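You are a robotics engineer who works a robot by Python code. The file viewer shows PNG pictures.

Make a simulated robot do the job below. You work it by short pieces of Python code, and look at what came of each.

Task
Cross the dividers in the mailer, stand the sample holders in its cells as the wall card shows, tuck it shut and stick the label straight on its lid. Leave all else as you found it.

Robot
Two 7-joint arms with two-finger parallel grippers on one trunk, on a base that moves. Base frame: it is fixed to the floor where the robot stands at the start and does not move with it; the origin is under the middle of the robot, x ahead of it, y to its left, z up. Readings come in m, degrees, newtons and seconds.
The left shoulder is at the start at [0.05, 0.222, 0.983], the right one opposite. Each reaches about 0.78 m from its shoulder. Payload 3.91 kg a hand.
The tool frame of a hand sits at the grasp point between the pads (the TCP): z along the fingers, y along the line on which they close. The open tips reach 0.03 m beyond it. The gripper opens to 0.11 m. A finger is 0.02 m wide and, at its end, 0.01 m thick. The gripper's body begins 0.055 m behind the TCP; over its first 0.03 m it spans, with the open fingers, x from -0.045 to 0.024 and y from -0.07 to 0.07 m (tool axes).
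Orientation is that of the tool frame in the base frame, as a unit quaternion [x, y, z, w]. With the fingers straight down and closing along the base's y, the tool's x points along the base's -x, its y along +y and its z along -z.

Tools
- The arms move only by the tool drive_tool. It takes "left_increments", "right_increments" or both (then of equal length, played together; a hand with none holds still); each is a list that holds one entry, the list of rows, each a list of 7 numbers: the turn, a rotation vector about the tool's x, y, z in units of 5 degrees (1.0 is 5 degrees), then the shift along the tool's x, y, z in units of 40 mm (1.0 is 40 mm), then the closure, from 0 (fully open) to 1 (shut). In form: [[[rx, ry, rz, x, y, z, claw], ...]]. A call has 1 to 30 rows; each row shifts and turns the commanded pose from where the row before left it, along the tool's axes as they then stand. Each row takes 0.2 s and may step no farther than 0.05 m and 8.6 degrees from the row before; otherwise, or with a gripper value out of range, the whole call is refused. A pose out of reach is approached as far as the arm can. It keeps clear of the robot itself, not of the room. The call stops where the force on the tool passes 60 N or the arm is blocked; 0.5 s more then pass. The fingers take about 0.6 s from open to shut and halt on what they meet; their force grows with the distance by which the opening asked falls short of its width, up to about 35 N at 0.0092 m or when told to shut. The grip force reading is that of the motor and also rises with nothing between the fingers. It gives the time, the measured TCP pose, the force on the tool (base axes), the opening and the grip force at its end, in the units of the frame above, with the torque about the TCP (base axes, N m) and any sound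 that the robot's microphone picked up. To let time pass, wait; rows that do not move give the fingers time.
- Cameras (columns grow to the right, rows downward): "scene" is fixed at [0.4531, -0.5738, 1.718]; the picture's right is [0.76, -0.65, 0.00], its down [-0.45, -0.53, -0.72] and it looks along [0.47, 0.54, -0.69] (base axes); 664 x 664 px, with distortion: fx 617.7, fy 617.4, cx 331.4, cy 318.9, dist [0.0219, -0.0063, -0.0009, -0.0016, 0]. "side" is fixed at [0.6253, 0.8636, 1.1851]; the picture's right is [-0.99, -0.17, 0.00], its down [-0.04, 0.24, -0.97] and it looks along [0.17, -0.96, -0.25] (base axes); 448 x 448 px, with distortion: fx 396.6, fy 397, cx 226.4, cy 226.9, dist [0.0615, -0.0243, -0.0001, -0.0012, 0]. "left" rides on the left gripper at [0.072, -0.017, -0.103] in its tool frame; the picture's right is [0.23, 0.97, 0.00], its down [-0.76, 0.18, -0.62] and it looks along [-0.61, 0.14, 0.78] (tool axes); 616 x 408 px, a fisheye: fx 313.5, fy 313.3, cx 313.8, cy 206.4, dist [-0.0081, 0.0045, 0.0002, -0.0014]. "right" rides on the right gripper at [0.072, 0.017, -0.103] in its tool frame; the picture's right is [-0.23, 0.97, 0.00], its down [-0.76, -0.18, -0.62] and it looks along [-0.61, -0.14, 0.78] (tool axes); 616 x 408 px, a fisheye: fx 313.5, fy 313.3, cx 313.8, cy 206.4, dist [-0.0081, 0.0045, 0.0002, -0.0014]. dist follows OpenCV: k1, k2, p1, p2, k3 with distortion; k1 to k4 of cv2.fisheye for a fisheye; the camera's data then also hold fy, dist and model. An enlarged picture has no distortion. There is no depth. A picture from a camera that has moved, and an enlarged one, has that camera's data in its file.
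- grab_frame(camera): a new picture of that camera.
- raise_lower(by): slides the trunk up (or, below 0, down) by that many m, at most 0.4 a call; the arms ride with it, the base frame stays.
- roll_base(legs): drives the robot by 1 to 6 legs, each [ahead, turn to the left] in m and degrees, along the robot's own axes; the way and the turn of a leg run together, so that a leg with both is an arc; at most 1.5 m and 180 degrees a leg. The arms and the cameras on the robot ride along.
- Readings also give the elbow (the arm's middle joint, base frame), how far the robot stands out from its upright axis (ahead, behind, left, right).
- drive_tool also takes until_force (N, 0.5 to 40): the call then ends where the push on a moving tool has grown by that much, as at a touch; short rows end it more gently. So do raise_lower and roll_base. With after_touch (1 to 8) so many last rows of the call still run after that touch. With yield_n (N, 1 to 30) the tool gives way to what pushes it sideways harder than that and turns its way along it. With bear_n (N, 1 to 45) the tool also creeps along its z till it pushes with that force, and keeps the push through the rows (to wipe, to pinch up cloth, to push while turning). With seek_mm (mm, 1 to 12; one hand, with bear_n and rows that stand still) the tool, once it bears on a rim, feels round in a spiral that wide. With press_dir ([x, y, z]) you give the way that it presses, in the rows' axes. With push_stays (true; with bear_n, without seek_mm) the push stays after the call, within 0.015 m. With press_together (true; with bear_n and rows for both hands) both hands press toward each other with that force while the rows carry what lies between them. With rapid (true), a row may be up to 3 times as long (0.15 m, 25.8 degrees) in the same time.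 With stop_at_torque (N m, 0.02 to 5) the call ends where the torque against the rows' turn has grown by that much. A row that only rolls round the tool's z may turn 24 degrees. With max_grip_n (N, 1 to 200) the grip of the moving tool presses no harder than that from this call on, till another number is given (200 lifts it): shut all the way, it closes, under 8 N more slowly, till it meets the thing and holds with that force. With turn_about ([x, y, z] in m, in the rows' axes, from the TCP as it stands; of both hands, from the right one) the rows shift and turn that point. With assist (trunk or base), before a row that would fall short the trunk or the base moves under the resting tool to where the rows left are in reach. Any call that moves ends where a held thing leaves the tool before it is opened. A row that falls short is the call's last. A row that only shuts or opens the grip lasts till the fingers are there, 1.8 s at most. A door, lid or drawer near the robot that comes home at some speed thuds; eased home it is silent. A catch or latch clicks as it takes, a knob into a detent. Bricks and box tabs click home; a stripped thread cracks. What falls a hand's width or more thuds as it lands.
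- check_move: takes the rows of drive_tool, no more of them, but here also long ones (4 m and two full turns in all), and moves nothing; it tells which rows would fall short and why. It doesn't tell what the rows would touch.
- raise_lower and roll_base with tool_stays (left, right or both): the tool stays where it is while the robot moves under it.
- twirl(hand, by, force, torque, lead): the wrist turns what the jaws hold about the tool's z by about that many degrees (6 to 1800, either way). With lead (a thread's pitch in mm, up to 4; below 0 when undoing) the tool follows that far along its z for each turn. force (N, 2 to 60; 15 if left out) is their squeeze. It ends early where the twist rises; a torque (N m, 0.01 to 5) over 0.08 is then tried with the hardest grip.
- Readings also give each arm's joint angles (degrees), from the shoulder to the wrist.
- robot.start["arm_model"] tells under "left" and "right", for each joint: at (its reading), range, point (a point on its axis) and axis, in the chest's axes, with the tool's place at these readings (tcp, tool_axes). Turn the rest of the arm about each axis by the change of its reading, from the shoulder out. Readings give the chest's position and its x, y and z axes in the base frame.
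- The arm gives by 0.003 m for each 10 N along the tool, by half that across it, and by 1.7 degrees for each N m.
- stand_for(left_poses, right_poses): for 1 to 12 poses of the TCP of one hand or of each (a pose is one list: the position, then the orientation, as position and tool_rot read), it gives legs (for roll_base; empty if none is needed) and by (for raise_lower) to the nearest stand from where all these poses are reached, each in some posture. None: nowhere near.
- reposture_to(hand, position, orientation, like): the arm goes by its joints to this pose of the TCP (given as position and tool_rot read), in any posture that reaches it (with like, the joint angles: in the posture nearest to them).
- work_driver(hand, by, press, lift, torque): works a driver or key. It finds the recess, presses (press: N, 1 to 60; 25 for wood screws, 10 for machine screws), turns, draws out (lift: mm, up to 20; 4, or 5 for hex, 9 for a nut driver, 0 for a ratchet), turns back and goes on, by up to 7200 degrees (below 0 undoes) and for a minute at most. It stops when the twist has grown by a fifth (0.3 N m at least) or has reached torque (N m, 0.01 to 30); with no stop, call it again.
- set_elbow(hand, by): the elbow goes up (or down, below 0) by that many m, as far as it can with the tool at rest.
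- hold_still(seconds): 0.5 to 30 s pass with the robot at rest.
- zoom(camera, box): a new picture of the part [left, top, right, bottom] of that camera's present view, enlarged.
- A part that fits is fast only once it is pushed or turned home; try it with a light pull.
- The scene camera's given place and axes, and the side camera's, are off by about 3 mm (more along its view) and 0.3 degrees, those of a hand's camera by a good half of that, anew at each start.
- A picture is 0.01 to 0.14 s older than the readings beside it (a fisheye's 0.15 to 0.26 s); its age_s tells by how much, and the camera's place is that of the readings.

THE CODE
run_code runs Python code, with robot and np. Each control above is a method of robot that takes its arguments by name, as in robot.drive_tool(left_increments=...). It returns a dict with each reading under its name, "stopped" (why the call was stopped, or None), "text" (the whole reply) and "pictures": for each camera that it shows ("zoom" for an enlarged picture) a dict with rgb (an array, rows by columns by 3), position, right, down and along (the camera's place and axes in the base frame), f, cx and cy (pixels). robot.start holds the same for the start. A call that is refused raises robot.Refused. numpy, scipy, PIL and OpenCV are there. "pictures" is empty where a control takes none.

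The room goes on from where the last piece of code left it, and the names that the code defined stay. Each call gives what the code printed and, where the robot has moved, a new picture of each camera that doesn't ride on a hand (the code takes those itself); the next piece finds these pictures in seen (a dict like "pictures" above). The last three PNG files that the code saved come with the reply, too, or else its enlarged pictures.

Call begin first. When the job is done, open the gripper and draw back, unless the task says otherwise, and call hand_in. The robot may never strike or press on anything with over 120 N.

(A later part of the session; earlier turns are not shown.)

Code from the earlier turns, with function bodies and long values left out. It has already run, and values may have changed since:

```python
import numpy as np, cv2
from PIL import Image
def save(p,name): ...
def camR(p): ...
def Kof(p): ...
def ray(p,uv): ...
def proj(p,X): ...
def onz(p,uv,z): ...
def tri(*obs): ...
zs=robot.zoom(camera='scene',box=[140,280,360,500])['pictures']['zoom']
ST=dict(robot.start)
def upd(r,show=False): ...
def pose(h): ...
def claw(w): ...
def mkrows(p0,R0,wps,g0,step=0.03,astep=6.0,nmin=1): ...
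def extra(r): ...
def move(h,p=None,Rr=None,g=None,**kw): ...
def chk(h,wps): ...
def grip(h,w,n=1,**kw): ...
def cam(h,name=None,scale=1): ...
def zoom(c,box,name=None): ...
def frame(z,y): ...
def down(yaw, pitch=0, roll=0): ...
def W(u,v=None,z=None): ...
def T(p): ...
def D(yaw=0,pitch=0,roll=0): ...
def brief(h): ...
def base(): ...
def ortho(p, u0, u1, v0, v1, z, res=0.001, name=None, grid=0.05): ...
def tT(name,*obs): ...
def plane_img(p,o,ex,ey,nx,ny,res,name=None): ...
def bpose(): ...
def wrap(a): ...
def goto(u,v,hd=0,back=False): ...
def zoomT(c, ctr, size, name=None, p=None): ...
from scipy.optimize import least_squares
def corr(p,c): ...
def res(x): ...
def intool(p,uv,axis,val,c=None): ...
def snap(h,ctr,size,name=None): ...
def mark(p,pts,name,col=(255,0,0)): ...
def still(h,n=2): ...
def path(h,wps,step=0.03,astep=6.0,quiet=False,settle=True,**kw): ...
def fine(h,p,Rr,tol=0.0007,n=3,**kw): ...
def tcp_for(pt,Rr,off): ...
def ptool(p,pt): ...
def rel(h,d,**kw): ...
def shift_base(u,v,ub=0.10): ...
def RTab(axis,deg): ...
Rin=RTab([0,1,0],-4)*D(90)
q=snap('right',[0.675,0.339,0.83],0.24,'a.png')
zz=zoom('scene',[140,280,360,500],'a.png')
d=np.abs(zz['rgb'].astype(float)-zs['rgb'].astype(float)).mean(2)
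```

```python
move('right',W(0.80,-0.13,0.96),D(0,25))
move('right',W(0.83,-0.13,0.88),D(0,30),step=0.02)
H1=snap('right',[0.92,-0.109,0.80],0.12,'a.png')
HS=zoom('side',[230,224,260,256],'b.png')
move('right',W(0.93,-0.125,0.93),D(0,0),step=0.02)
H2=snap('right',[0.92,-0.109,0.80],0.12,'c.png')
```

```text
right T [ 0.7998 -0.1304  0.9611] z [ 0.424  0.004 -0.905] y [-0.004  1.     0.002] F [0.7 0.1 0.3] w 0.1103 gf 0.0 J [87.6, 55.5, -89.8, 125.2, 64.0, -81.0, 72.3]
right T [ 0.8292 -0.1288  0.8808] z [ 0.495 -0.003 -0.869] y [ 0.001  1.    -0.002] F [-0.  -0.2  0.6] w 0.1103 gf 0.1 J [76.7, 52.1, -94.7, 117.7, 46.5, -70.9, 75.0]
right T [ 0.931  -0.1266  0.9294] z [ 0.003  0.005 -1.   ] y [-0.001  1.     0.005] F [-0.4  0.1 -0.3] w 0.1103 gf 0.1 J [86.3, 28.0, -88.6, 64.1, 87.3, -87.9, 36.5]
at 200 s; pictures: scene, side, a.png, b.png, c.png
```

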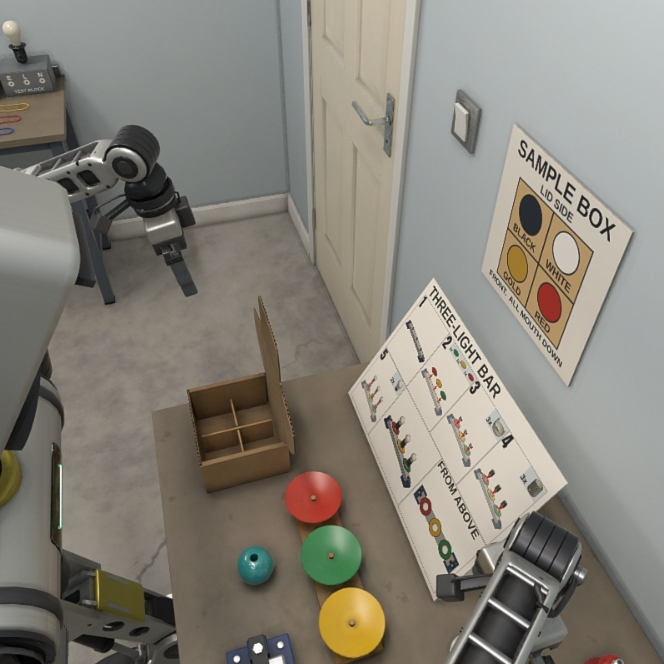

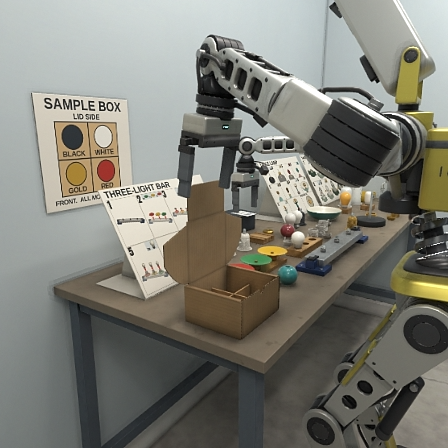

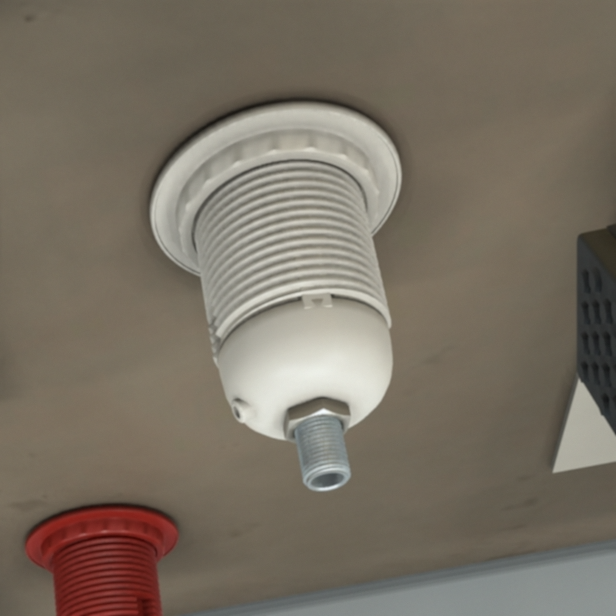

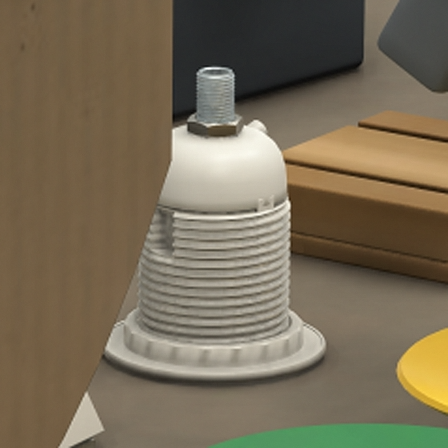

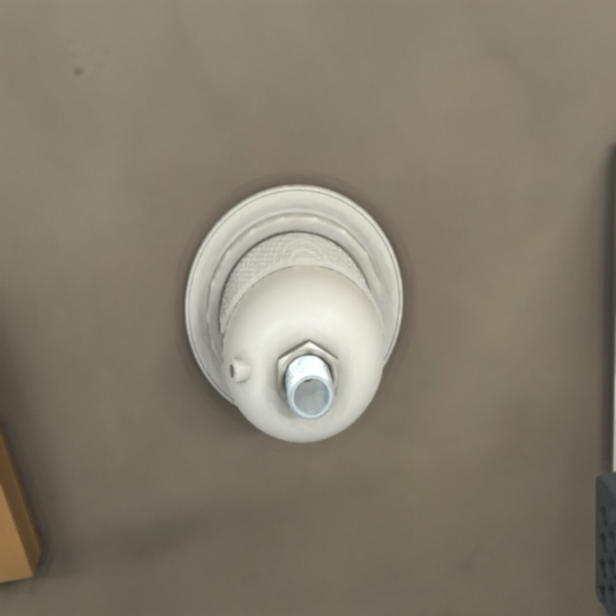

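```python
Wt=tT('white top',(H1,(327,479)),(H2,(311,397)))
tT('white top',(H1,(327,479)),(H2,(311,397)),(HS,(215,71)))
fl=T(onz(H2,[(185,312),(404,300),(295,184),(215,228),(380,231)],0.764)); print(fl)
A_=np.c_[2*fl[:,:2],np.ones(len(fl))]; s_=np.linalg.lstsq(A_,(fl[:,:2]**2).sum(1),rcond=None)[0]; print('flange c',s_[:2],'r',np.sqrt(s_[2]+s_[0]**2+s_[1]**2))
dist=np.linalg.norm(W(Wt)-HS['position']); sc=dist/HS['f']; print('mm/px',sc*1000,'stem h',(120-71)*sc/0.96,'total',(350-71)*sc/0.96,'stem d',38*sc,'flange d',224*sc,'nut',55*sc)
```

```text
white top [ 0.921  -0.1067  0.8348] [0.0007, 0.0007]
white top [ 0.9191 -0.1071  0.8362] [0.0011, 0.0015, 0.0014]
[[ 0.9145 -0.1352  0.764 ]
 [ 0.9246 -0.0787  0.764 ]
 [ 0.8927 -0.1016  0.764 ]
 [ 0.8975 -0.1229  0.764 ]
 [ 0.9074 -0.0827  0.764 ]]
flange c [ 0.9211 -0.1073] r 0.028603288679721412
mm/px 0.25084268842485646 stem h 0.012803428888352049 total 0.0729011563234739 stem d 0.009532022160144545 flange d 0.05618876220716784 nut 0.013796347863367104
at 200 s; pictures: none, as the robot has not moved
```

```python
Stool=np.array([0.002,0,0.0245])
Rw=D(0,20); Sw=np.array([0.921,-0.107,0.830])
move('right',tcp_for(Sw+[0,0,0.04],Rw,Stool),Rw,claw(0.03),step=0.02)
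move('right',tcp_for(Sw,Rw,Stool),Rw,step=0.008,until_force=3)
P,Rt=pose('right'); print('stem in tool',Rt.inv().apply(W(Sw)-P))
q=snap('right',Sw,0.07,'a.png'); mark(q,[Sw+[0,0,0.005]],'a.png')
zoom('side',[230,216,262,248],'b.png');
```

```text
right T [ 0.9135 -0.1052  0.8932] z [ 0.345 -0.003 -0.939] y [ 0.004  1.    -0.002] F [ 0.3 -0.1 -0.5] w 0.063 gf 0.1 J [82.9, 36.8, -93.7, 89.6, 67.0, -70.9, 58.3]
right T [ 0.9146 -0.1089  0.8533] z [ 0.345 -0.003 -0.939] y [ 0.002  1.    -0.002] F [-1.  -0.2 -0.4] w 0.0303 gf 0.0 J [78.6, 36.1, -94.7, 86.9, 63.9, -66.8, 58.0]
stem in tool [0.002  0.0019 0.0241]
at 204 s; pictures: scene, side, a.png, b.png
```

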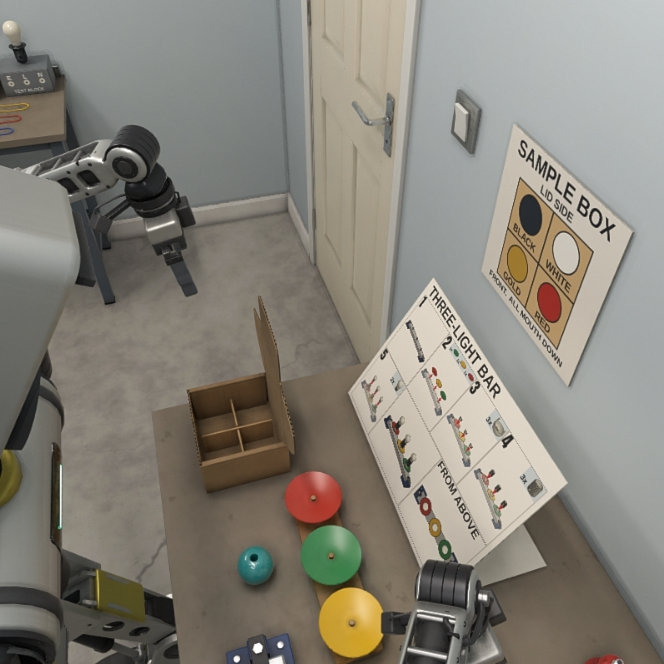

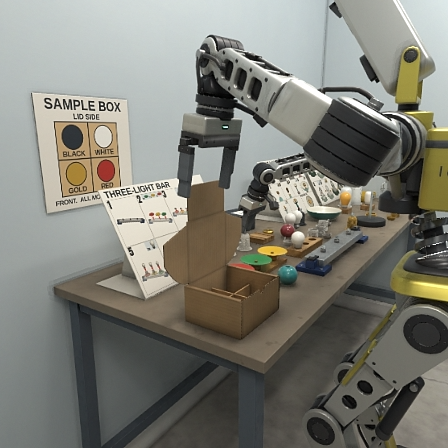

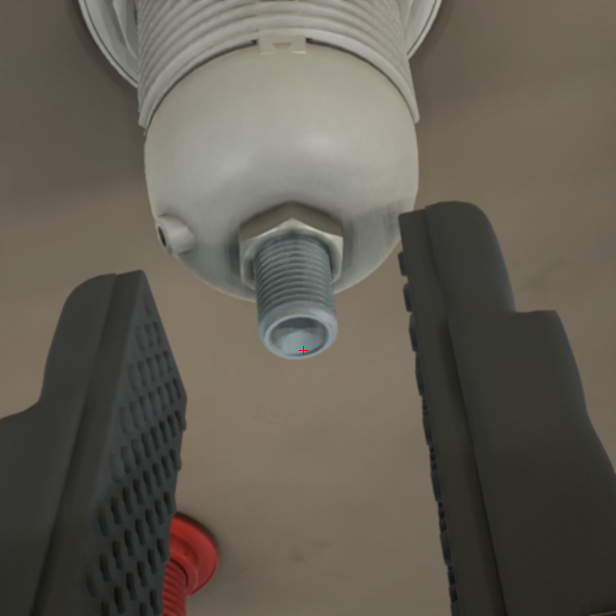

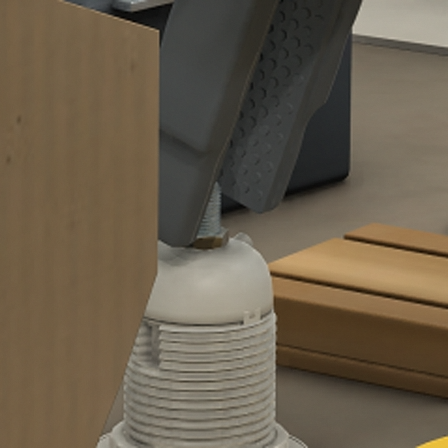

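```python
rel('right',[-0.0005,0.001,-0.001],until_force=3)
grip('right',0.015)
grip('right',0.0,max_grip_n=30)
still('right'); gW=pose('right')
rel('right',[0,0,0.02],step=0.005)
q=snap('right',Sw+[0,0,0.01],0.09,'a.png')
zoom('side',[226,212,266,252],'b.png');
```

```text
right T [ 0.9155 -0.1076  0.8531] z [ 0.345 -0.003 -0.939] y [ 0.002  1.    -0.002] F [0.3 0.6 0.4] w 0.0303 gf 0.1 J [78.5, 35.9, -94.8, 87.0, 63.7, -66.8, 58.2]
right T [ 0.9153 -0.1074  0.853 ] z [ 0.345 -0.002 -0.939] y [-0.     1.    -0.003] F [0.5 0.1 0.4] w 0.0163 gf 0.1 J [78.5, 35.9, -94.8, 87.0, 63.6, -66.8, 58.3]
right T [ 0.9153 -0.1074  0.8529] z [ 0.345 -0.002 -0.939] y [-0.     1.    -0.003] F [0.4 0.1 0.1] w 0.0084 gf 27.5 J [78.5, 35.9, -94.8, 87.0, 63.6, -66.8, 58.3]
right T [ 0.9153 -0.1067  0.8722] z [ 0.345 -0.002 -0.939] y [-0.     1.    -0.003] F [0.6 0.4 0.3] w 0.0084 gf 27.6 J [80.2, 36.5, -93.6, 88.1, 65.1, -69.0, 57.7]
at 207 s; pictures: scene, side, a.png, b.png
```

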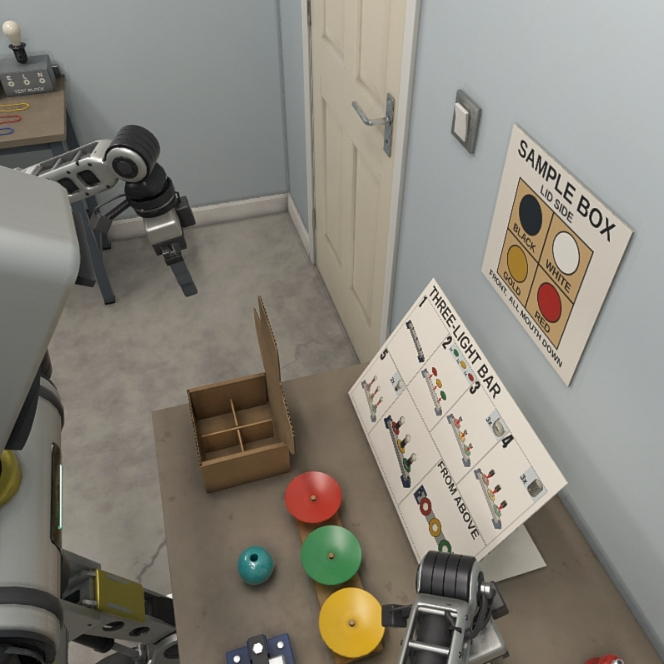

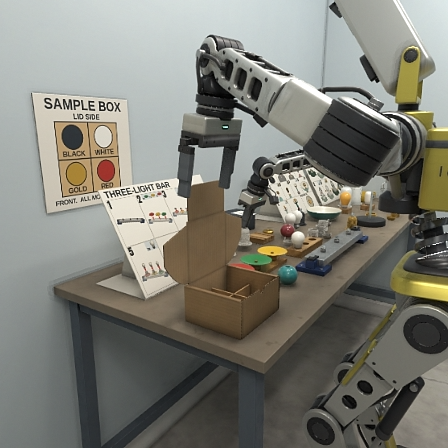

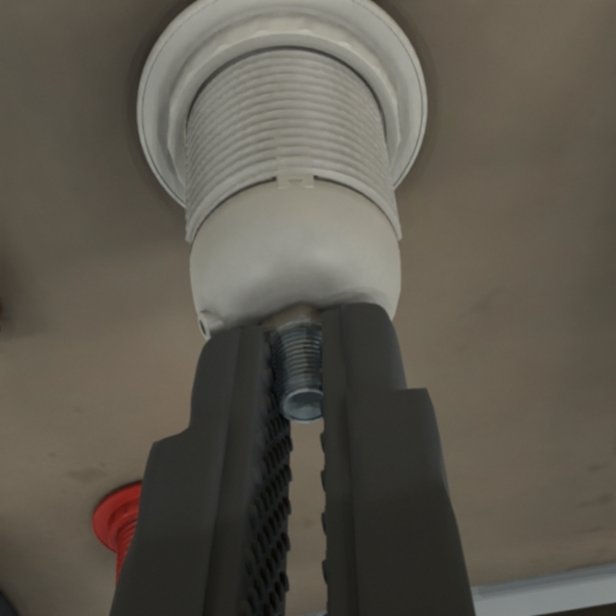

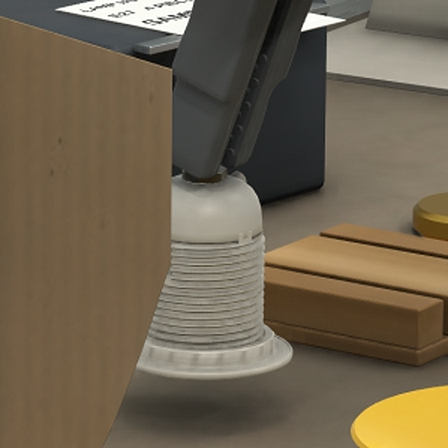

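```python
def fitc(P):
    A_=np.c_[2*P[:,:2],np.ones(len(P))]; s_=np.linalg.lstsq(A_,(P[:,:2]**2).sum(1),rcond=None)[0]; return s_[:2],np.sqrt(s_[2]+s_[0]**2+s_[1]**2)
Ftool=gW[1].inv().apply(W(0.9205,-0.107,0.762)-gW[0]); Ftool[1]=0; print(Ftool)
path('right',[(W(0.89,-0.11,0.98),Rw),(W(0.72,-0.16,1.0),Rw)],step=0.025)
shift_base(0.25,0.30)
CELL={'white':np.array([0.7095,0.3065]),'black':np.array([0.7095,0.3725]),'gold':np.array([0.6425,0.3725]),'red':np.array([0.6425,0.3065])}
c=CELL['white']
path('right',[(tcp_for([0.66,c[1],0.885],Rw,Ftool),Rw),(tcp_for([c[0],c[1],0.86],Rw,Ftool),Rw)],step=0.02)
q=snap('right',[0.69,0.325,0.83],0.19,'a.png')
zoom('side',[170,190,310,345],'b.png');
```

```text
[0.0264 0.     0.0871]
right T [ 0.7184 -0.1591  1.0012] z [ 0.336  0.002 -0.942] y [-0.002  1.     0.001] F [ 0.6  0.3 -0.7] w 0.0084 gf 27.1 J [94.5, 66.9, -86.1, 139.0, 78.4, -88.0, 72.5]
base T [0.256 0.305] hd 2.6 chest z 1.1455 out [0.378, 0.293, 0.579, 0.546] t 222.9
right T [0.7068 0.3061 0.9531] z [ 0.345  0.006 -0.939] y [-0.002  1.     0.005] F [ 0.  -0.3 -0.7] w 0.0084 gf 27.1 J [89.2, 19.1, -91.8, 103.2, 68.5, -86.9, 87.8]
at 227 s; pictures: scene, side, a.png, b.png
```

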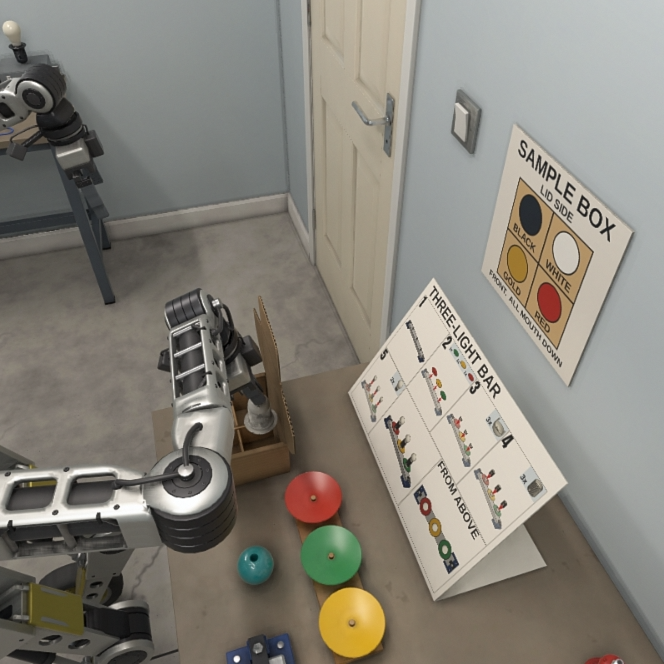

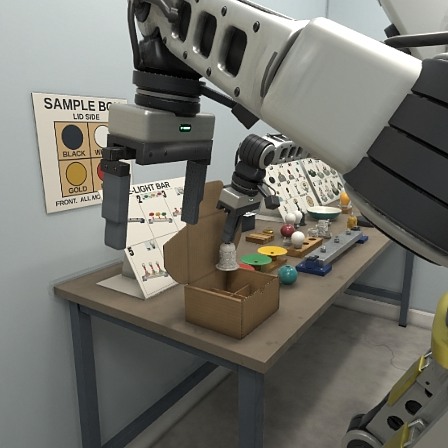

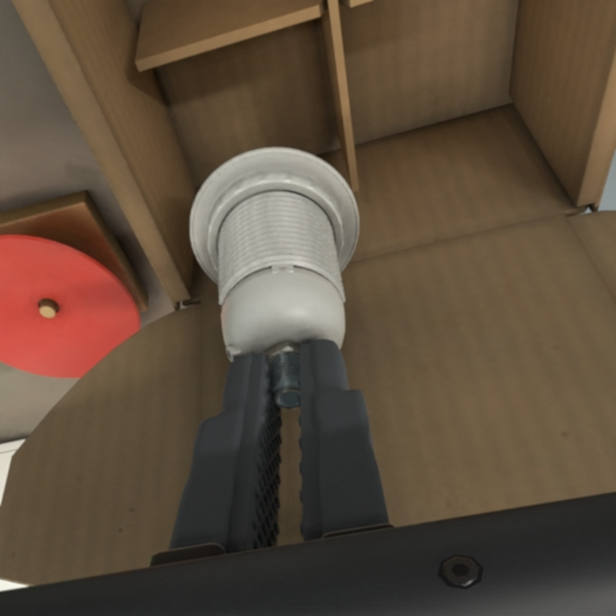

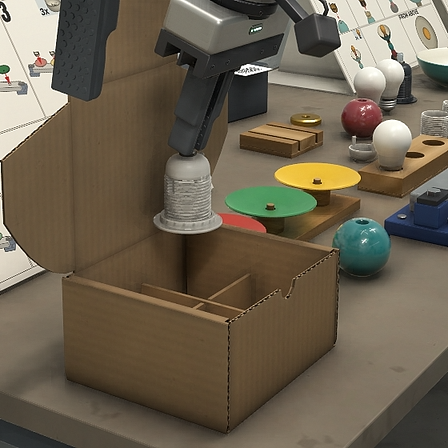

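```python
P,Rt=pose('right'); Fz=T(P+Rt.apply(Ftool)); print('flange by hand',Fz)
print(fitc(T(onz(q,[(189,232),(360,218),(275,147),(215,170),(335,168),(205,268),(350,258)],Fz[2]+0.002))))
print('A top rear edge',T(onz(q,[(139,71),(320,17)],0.815)),'B',T(onz(q,[(352,191),(358,190),(328,0),(337,0)],0.815)))
print('wall',T(onz(q,[(190,296),(578,206),(27,0)],0.847)))
```

```text
flange by hand [0.7121 0.3066 0.8622]
(array([0.7112, 0.3082]), np.float64(0.02842633574050295))
A top rear edge [[0.6734 0.2736 0.815 ]
 [0.6737 0.3355 0.815 ]] B [[0.734  0.3386 0.815 ]
 [0.7342 0.3411 0.815 ]
 [0.6701 0.3387 0.815 ]
 [0.6707 0.3415 0.815 ]]
wall [[0.7409 0.2657 0.847 ]
 [0.742  0.4185 0.847 ]
 [0.641  0.2609 0.847 ]]
at 227 s; pictures: none, as the robot has not moved
```

```python
rel('right',[-0.004,-0.002,-0.008],step=0.004)
rel('right',[0,0,-0.03],step=0.006,until_force=2)
q=snap('right',[0.70,0.315,0.82],0.13,'a.png')
P,Rt=pose('right'); print('flange by hand',T(P+Rt.apply(Ftool)))
```

```text
right T [0.7026 0.3059 0.9438] z [ 0.345  0.006 -0.939] y [-0.002  1.     0.005] F [0.2 0.8 0. ] w 0.0084 gf 28.0 J [88.3, 19.3, -92.4, 104.2, 67.4, -86.5, 88.8]
right T [0.7007 0.3057 0.9146] z [ 0.347  0.006 -0.938] y [0.    1.    0.006] F [-1.1  0.3 -0.5] w 0.0084 gf 27.6 J [85.1, 19.2, -94.6, 103.7, 63.7, -84.3, 89.6]
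flange by hand [0.7061 0.3062 0.8237]
at 229 s; pictures: scene, side, a.png
```

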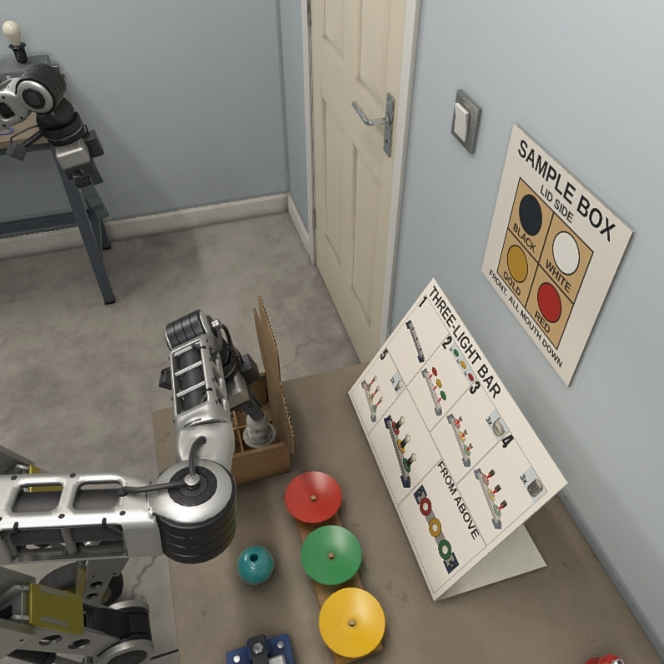

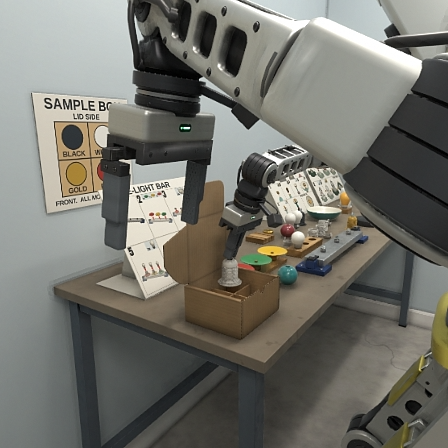

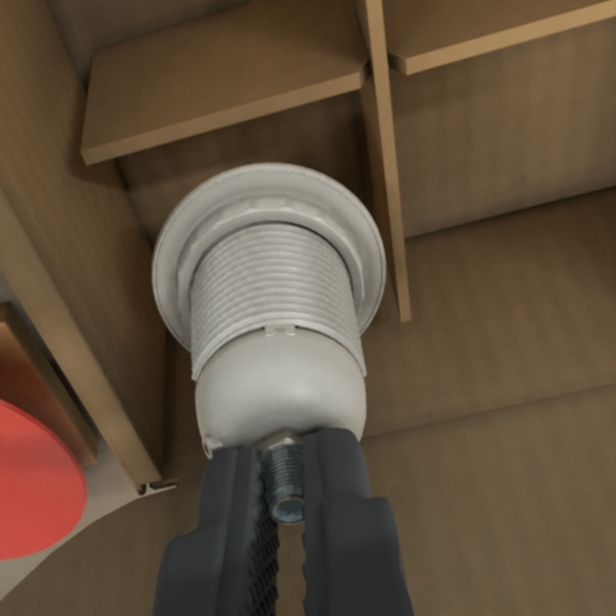

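```python
print(fitc(T(onz(q,[(152,280),(386,272),(270,162),(185,200),(350,190)],0.8257))),T(onz(q,[(86,165),(360,89),(401,322)],0.815)))
rel('right',[0.0005,0,-0.045],step=0.006,until_force=2)
r=rel('right',[0,0,-0.02],step=0.003,until_force=1.8)
P,Rt=pose('right'); print('flange by hand',T(P+Rt.apply(Ftool)))
q=snap('right',[0.70,0.315,0.80],0.13,'a.png')
```

```text
(array([0.7066, 0.3053]), np.float64(0.028205720287886413)) [[0.6748 0.2719 0.815 ]
 [0.675  0.3332 0.815 ]
 [0.7351 0.3363 0.815 ]]
right T [0.7011 0.3049 0.8702] z [ 0.347  0.006 -0.938] y [-0.002  1.     0.006] F [-0.1 -0.4  0. ] w 0.0084 gf 27.2 J [81.2, 18.3, -98.6, 101.3, 58.9, -80.0, 90.7]
STOPPED: stopped in row 7 (right hand): the force on the tool changed by as much as was asked; the commanded pose now lies on the row's line, as far along as the tool got
right T [0.7019 0.3056 0.8552] z [ 0.348  0.004 -0.938] y [0.001 1.    0.004] F [-1.1  0.5  0.8] w 0.0084 gf 28.3 J [79.6, 17.9, -99.3, 100.2, 57.2, -78.8, 90.8]
flange by hand [0.7074 0.306  0.7643]
at 233 s; pictures: scene, side, a.png
```

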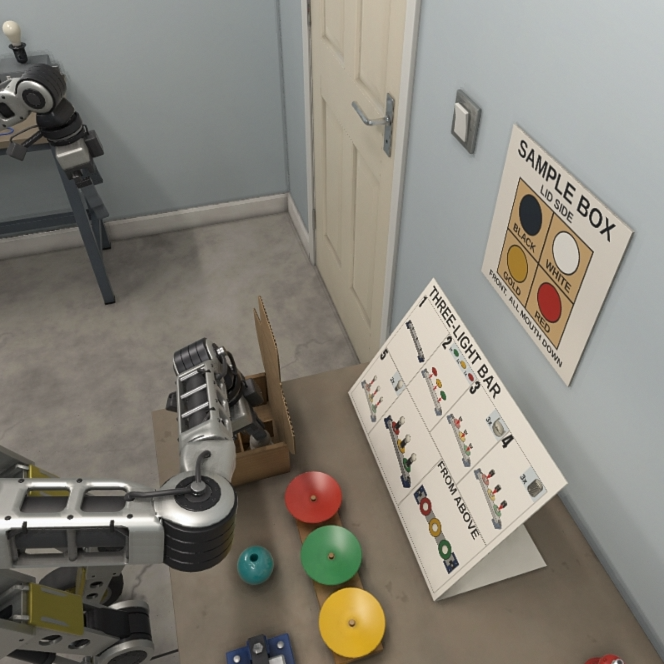

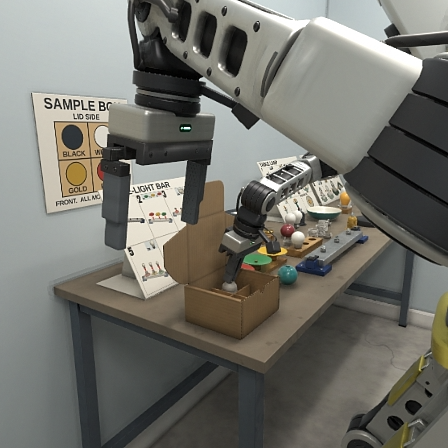

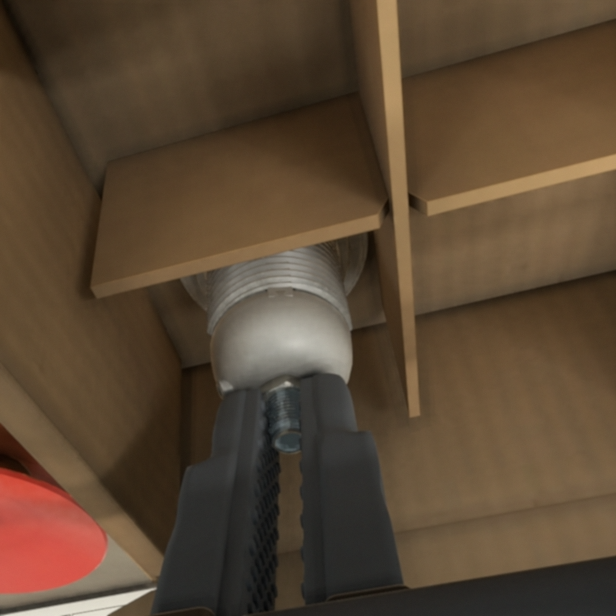

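```python
def leave_box():
    grip('right',0.024)
    rel('right',[-0.003,0,0.03],step=0.008,quiet=True)
    rel('right',[-0.03,0,0.05],step=0.02,quiet=True)
leave_box()
q=snap('right',[0.68,0.335,0.80],0.2,'a.png')
path('right',[(W(0.62,0.26,1.0),Rw),(W(0.60,0.08,1.02),Rw)])
zoom('scene',[170,350,310,500],'b.png')
shift_base(0.375,0.03)
Rr_=D(0,30)
move('right',W(0.85,-0.20,0.96),Rr_)
move('right',W(0.99,-0.20,0.90),Rr_,claw(0.04),step=0.02)
H1=snap('right',[1.085,-0.19,0.80],0.12,'c.png')
```

```text
right T [0.7008 0.3051 0.8548] z [ 0.348  0.004 -0.938] y [0.001 1.    0.004] F [ 0.5  0.6 -0.1] w 0.0241 gf 0.1 J [79.6, 18.1, -99.3, 100.4, 57.1, -78.8, 90.8]
right T [0.6012 0.0813 1.0193] z [ 0.341 -0.001 -0.94 ] y [-0.003  1.    -0.002] F [-0.3 -0.5 -0.3] w 0.0241 gf 0.0 J [94.4, 71.6, -81.1, 142.2, 82.0, -91.2, 72.6]
base T [0.3704 0.0315] hd 0.3 chest z 1.1475 out [0.36, 0.293, 0.579, 0.556] t 253.1
right T [ 0.8494 -0.1985  0.9604] z [ 0.502  0.001 -0.865] y [-0.001  1.     0.001] F [ 0.5 -0.4 -0.6] w 0.0241 gf 0.0 J [83.9, 59.6, -86.0, 118.6, 60.4, -75.3, 62.4]
right T [ 0.9907 -0.2014  0.9015] z [ 0.499  0.003 -0.866] y [-0.002  1.     0.002] F [ 0.8  0.  -0.9] w 0.0402 gf 0.1 J [79.4, 40.0, -87.8, 78.2, 62.2, -61.1, 45.1]
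at 257 s; pictures: scene, side, a.png, b.png, c.png
```

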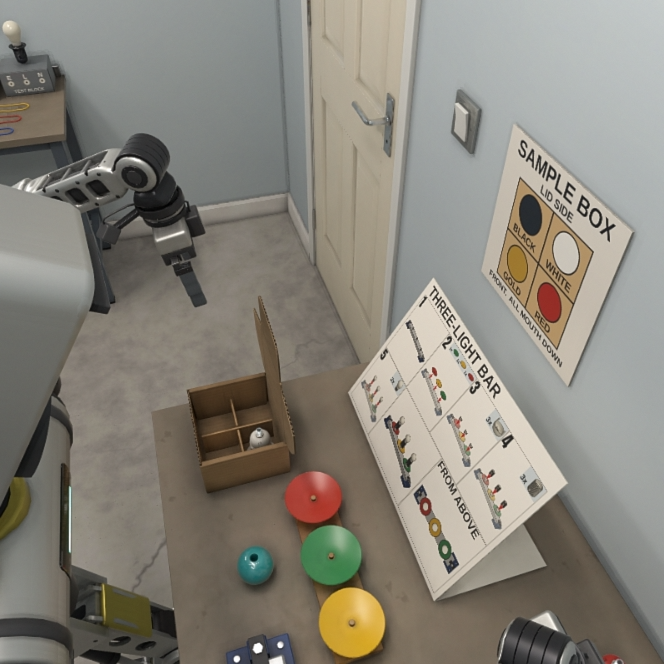

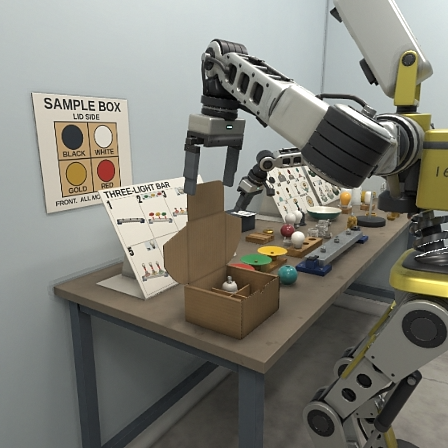

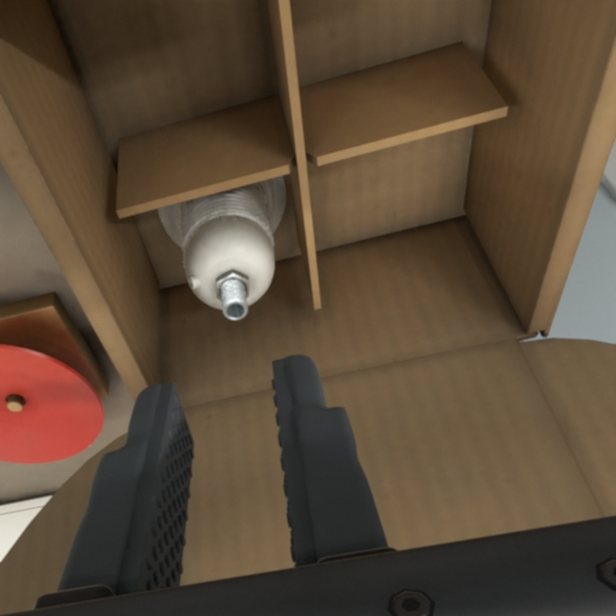

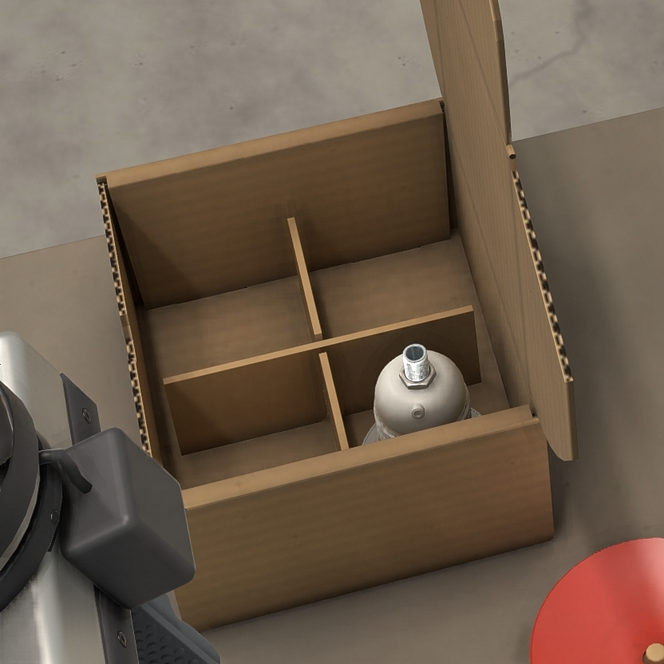

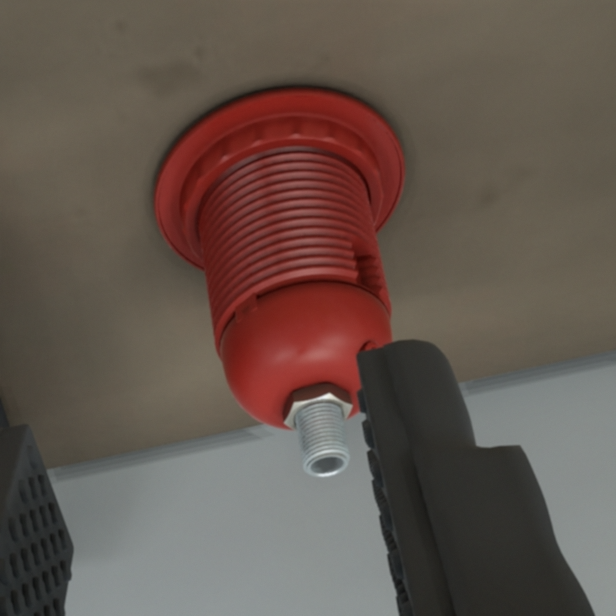

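```python
def fit_holder(q,top,fl,z0=None):
    def f(x):
        z=x[2]
        P=T(onz(q,fl,z+0.002)); r1=(np.linalg.norm(P[:,:2]-x[:2],axis=1)-0.0284)
        t=T(onz(q,top,z+0.073))[:2]-x[:2]
        return np.r_[r1,t*2,(z-(0.762 if z0 is None else z0))*0.15]*1000
    t=T(onz(q,top,0.835)); s=least_squares(f,[t[0],t[1],0.762],x_scale=0.001)
    print('holder',s.x,'res',s.fun.round(1),'top only',t); return s.x
hr=fit_holder(H1,(326,464),[(155,205),(404,165),(300,87),(200,120),(370,107),(180,252),(393,210)])
Stool30=np.array([0.003,0,0.0243])
Sr=hr+[0,0,0.068]
move('right',tcp_for(Sr+[-0.012,0,0.025],Rr_,Stool30),Rr_,claw(0.03),step=0.015)
q=snap('right',Sr+[0,0,-0.025],0.12,'a.png'); mark(q,[Sr+[0,0,0.005]],'a.png')
```

```text
holder [ 1.0804 -0.1874  0.762 ] res [-0.4 -0.2  0.2  0.  -0.1 -0.5  0.2  0.1 -0.4  0. ] top only [ 1.0805 -0.1876  0.835 ]
right T [ 1.0586 -0.1878  0.8758] z [ 0.503  0.001 -0.864] y [-0.001  1.     0.001] F [ 0.1  0.4 -0.3] w 0.0301 gf 0.0 J [77.4, 23.5, -85.2, 48.3, 66.6, -55.1, 30.6]
at 259 s; pictures: scene, side, a.png
```

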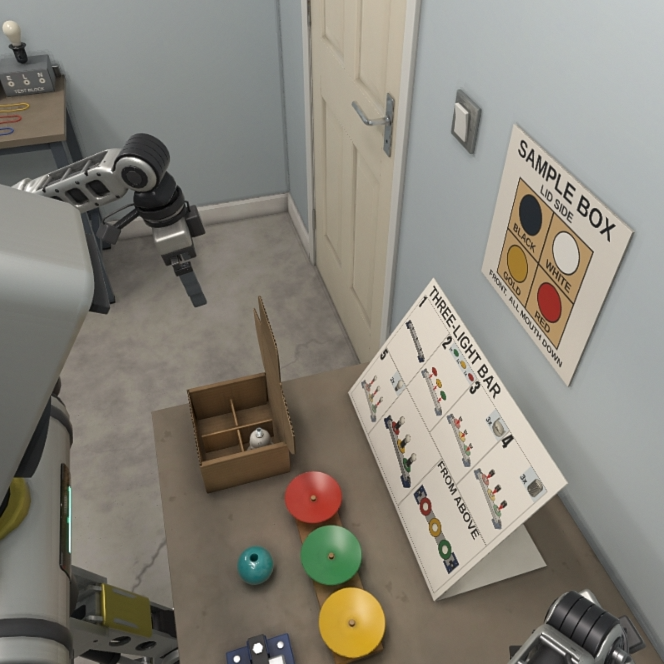

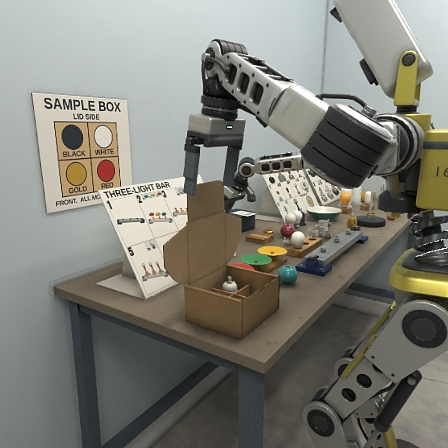

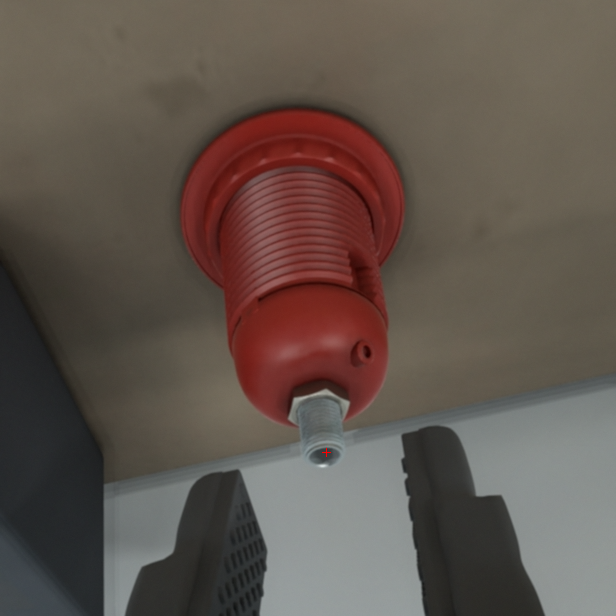

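```python
move('right',tcp_for(Sr+[0.0003,-0.0005,0],Rr_,Stool30),Rr_,step=0.006,until_force=3)
P,Rt=pose('right'); print('stem in tool',Rt.inv().apply(W(Sr)-P))
q=snap('right',Sr+[0,0,-0.01],0.08,'a.png'); mark(q,[Sr+[0,0,0.005]],'a.png')
def take():
    grip('right',0.015)
    grip('right',0.0,max_grip_n=30)
    still('right'); g=pose('right')
    if ST['right_grip_width']<0.007 or ST['right_grip_width']>0.0105: print('ODD WIDTH'); return g
    rel('right',[0,0,0.02],step=0.005); return g
gR=take()
q=snap('right',Sr+[0,0,0.0],0.1,'b.png')
```

```text
right T [ 1.0721 -0.1871  0.853 ] z [ 0.499 -0.005 -0.867] y [ 0.004  1.    -0.003] F [ 0.4 -0.5  0. ] w 0.0301 gf 0.1 J [75.5, 17.4, -84.0, 36.0, 68.3, -52.1, 24.4]
stem in tool [ 0.0043 -0.0003  0.024 ]
right T [ 1.0721 -0.1873  0.8528] z [ 0.499 -0.005 -0.867] y [ 0.004  1.    -0.003] F [ 0.5 -0.4  0.2] w 0.0148 gf 0.0 J [75.5, 17.4, -84.0, 36.0, 68.3, -52.0, 24.4]
right T [ 1.072  -0.1872  0.8528] z [ 0.499 -0.005 -0.867] y [ 0.004  1.    -0.003] F [ 0.2 -0.5 -0.4] w 0.0077 gf 28.2 J [75.5, 17.4, -84.0, 36.0, 68.3, -52.0, 24.4]
right T [ 1.0711 -0.1874  0.8736] z [ 0.499 -0.005 -0.867] y [ 0.004  1.    -0.003] F [ 0.3  0.3 -0.1] w 0.0077 gf 27.9 J [77.2, 19.3, -83.6, 40.0, 67.6, -54.7, 26.1]
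at 264 s; pictures: scene, side, a.png, b.png
```

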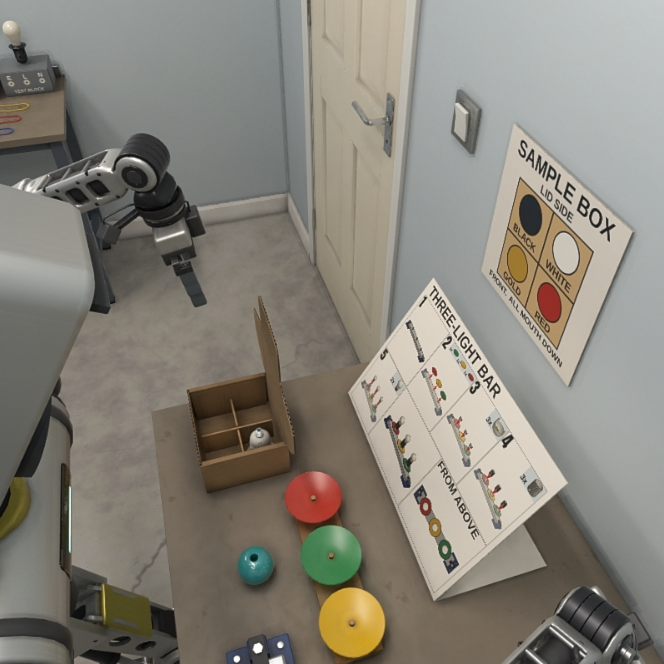

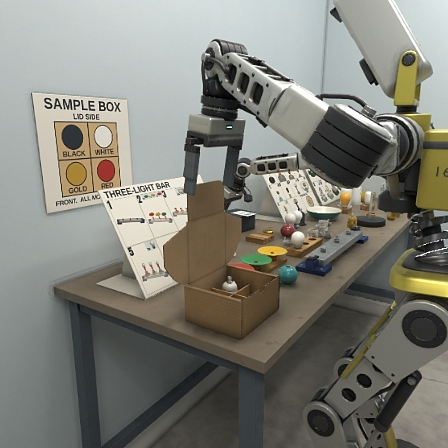

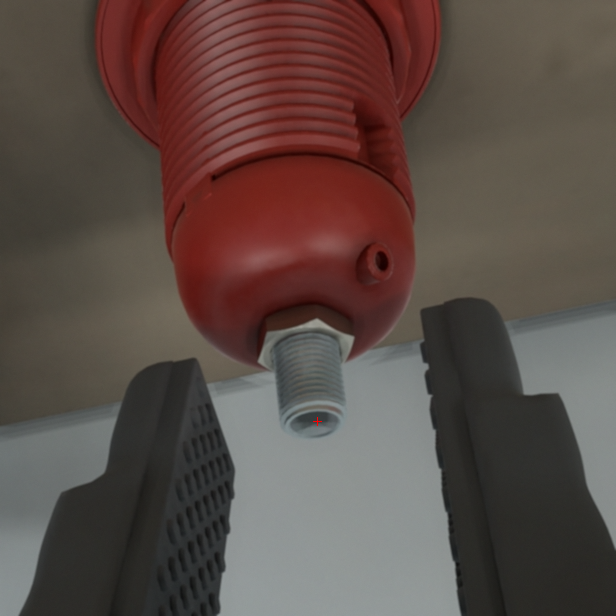

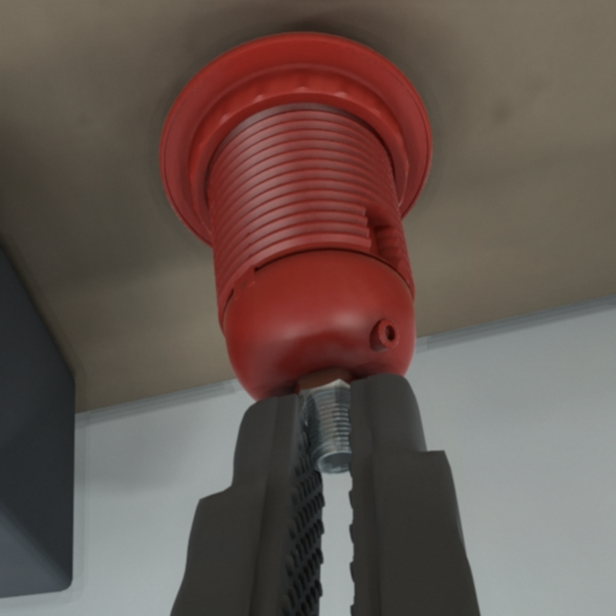

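```python
Ftool=gR[1].inv().apply(W(hr)-gR[0]); Ftool[1]=0; print(Ftool); Rh=Rr_
path('right',[(W(1.05,-0.187,0.94),Rh),(W(0.95,-0.19,0.99),Rh),(W(0.76,-0.20,1.0),Rh)],step=0.025)
shift_base(0.24,0.30)
c=CELL['red']
path('right',[(tcp_for([c[0]-0.002,c[1],0.885],Rh,Ftool),Rh),(tcp_for([c[0]-0.002,c[1],0.858],Rh,Ftool),Rh)],step=0.02)
def look_cell(c,name='a.png',size=0.2,z=0.82):
    q=snap('right',[c[0],c[1]*0.5+0.17,z],size,name)
    P,Rt=pose('right'); Fz=T(P+Rt.apply(Ftool)); print('flange by hand',Fz); return q,Fz
q,Fz=look_cell(c)
zoom('side',[170,190,310,345],'b.png');
```

```text
[0.0381 0.     0.0828]
right T [ 0.76   -0.2004  1.0002] z [ 0.5   -0.003 -0.866] y [-0.002  1.    -0.004] F [ 0.5  0.4 -0.1] w 0.0077 gf 27.6 J [88.7, 69.7, -83.5, 138.7, 65.5, -83.3, 69.9]
base T [0.2428 0.3015] hd 1.0 chest z 1.1447 out [0.413, 0.293, 0.58, 0.553] t 280.8
right T [0.6306 0.3042 0.9471] z [ 0.499  0.006 -0.867] y [-0.006  1.     0.003] F [ 0.4 -0.6 -0.3] w 0.0077 gf 27.2 J [84.4, 16.2, -91.4, 119.1, 54.5, -96.7, 102.0]
flange by hand [0.639  0.3046 0.8563]
at 284 s; pictures: scene, side, a.png, b.png
```

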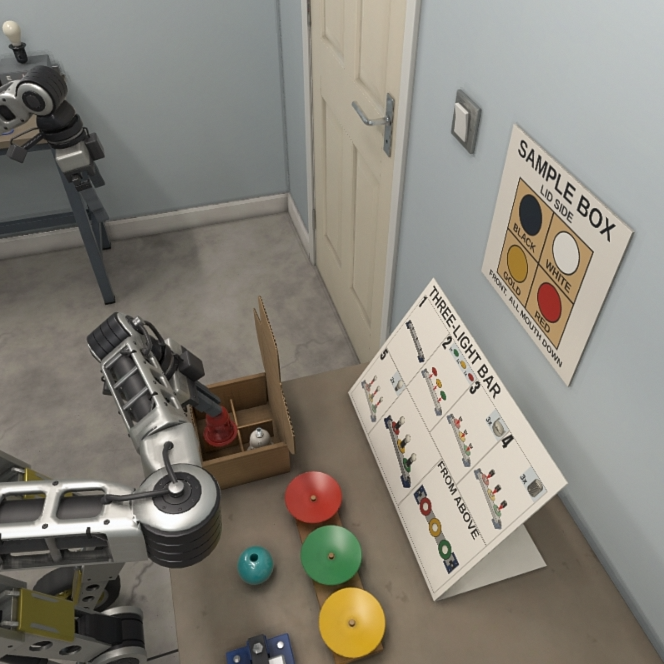

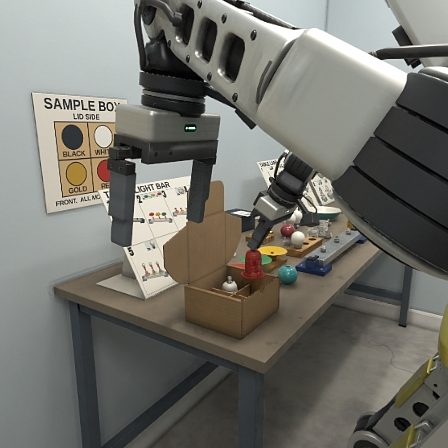

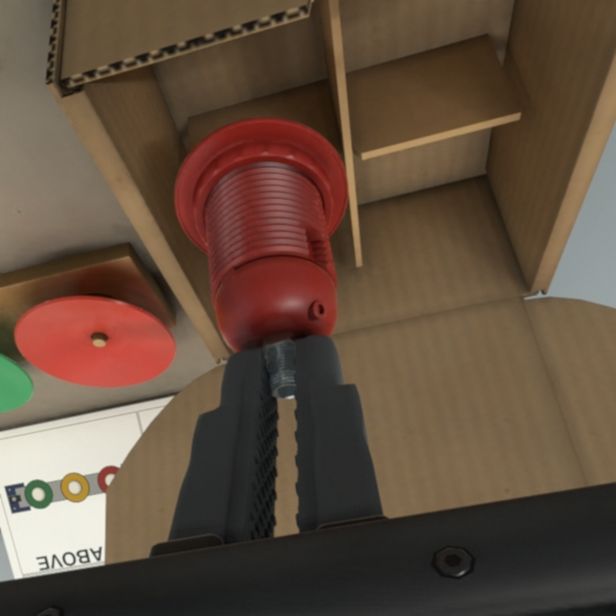

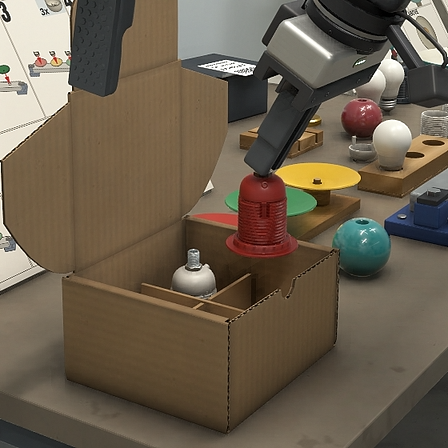

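```python
print(fitc(T(onz(q,[(174,200),(349,190),(262,118),(200,143),(322,138),(190,240),(338,227)],Fz[2]+0.002))))
print('A top front edge',T(onz(q,[(361,152),(520,113)],0.815)),'B right edge',T(onz(q,[(356,266),(346,152),(329,0)],0.815)))
print('front wall inner',T(onz(q,[(83,85),(308,15)],0.847)),'rear',T(onz(q,[(528,290)],0.847)))
```

```text
(array([0.6433, 0.3052]), np.float64(0.02895658994849263))
A top front edge [[0.6685 0.3438 0.815 ]
 [0.6694 0.4052 0.815 ]] B right edge [[0.7317 0.3371 0.815 ]
 [0.6668 0.3379 0.815 ]
 [0.6146 0.3374 0.815 ]]
front wall inner [[0.6004 0.2656 0.847 ]
 [0.5997 0.3291 0.847 ]] rear [0.7376 0.4142 0.847 ]
at 284 s; pictures: none, as the robot has not moved
```

```python
rel('right',[-0.002,0.0,-0.036],step=0.006,until_force=2)
q,Fz=look_cell(c,size=0.14)
zoom('scene',[180,385,280,485],'b.png');
```

```text
right T [0.6296 0.3052 0.9098] z [ 0.499  0.006 -0.867] y [-0.006  1.     0.003] F [ 0.6  0.3 -0.2] w 0.0077 gf 27.0 J [80.5, 16.0, -95.3, 118.1, 49.0, -94.4, 103.1]
flange by hand [0.638  0.3055 0.819 ]
at 286 s; pictures: scene, side, a.png, b.png
```

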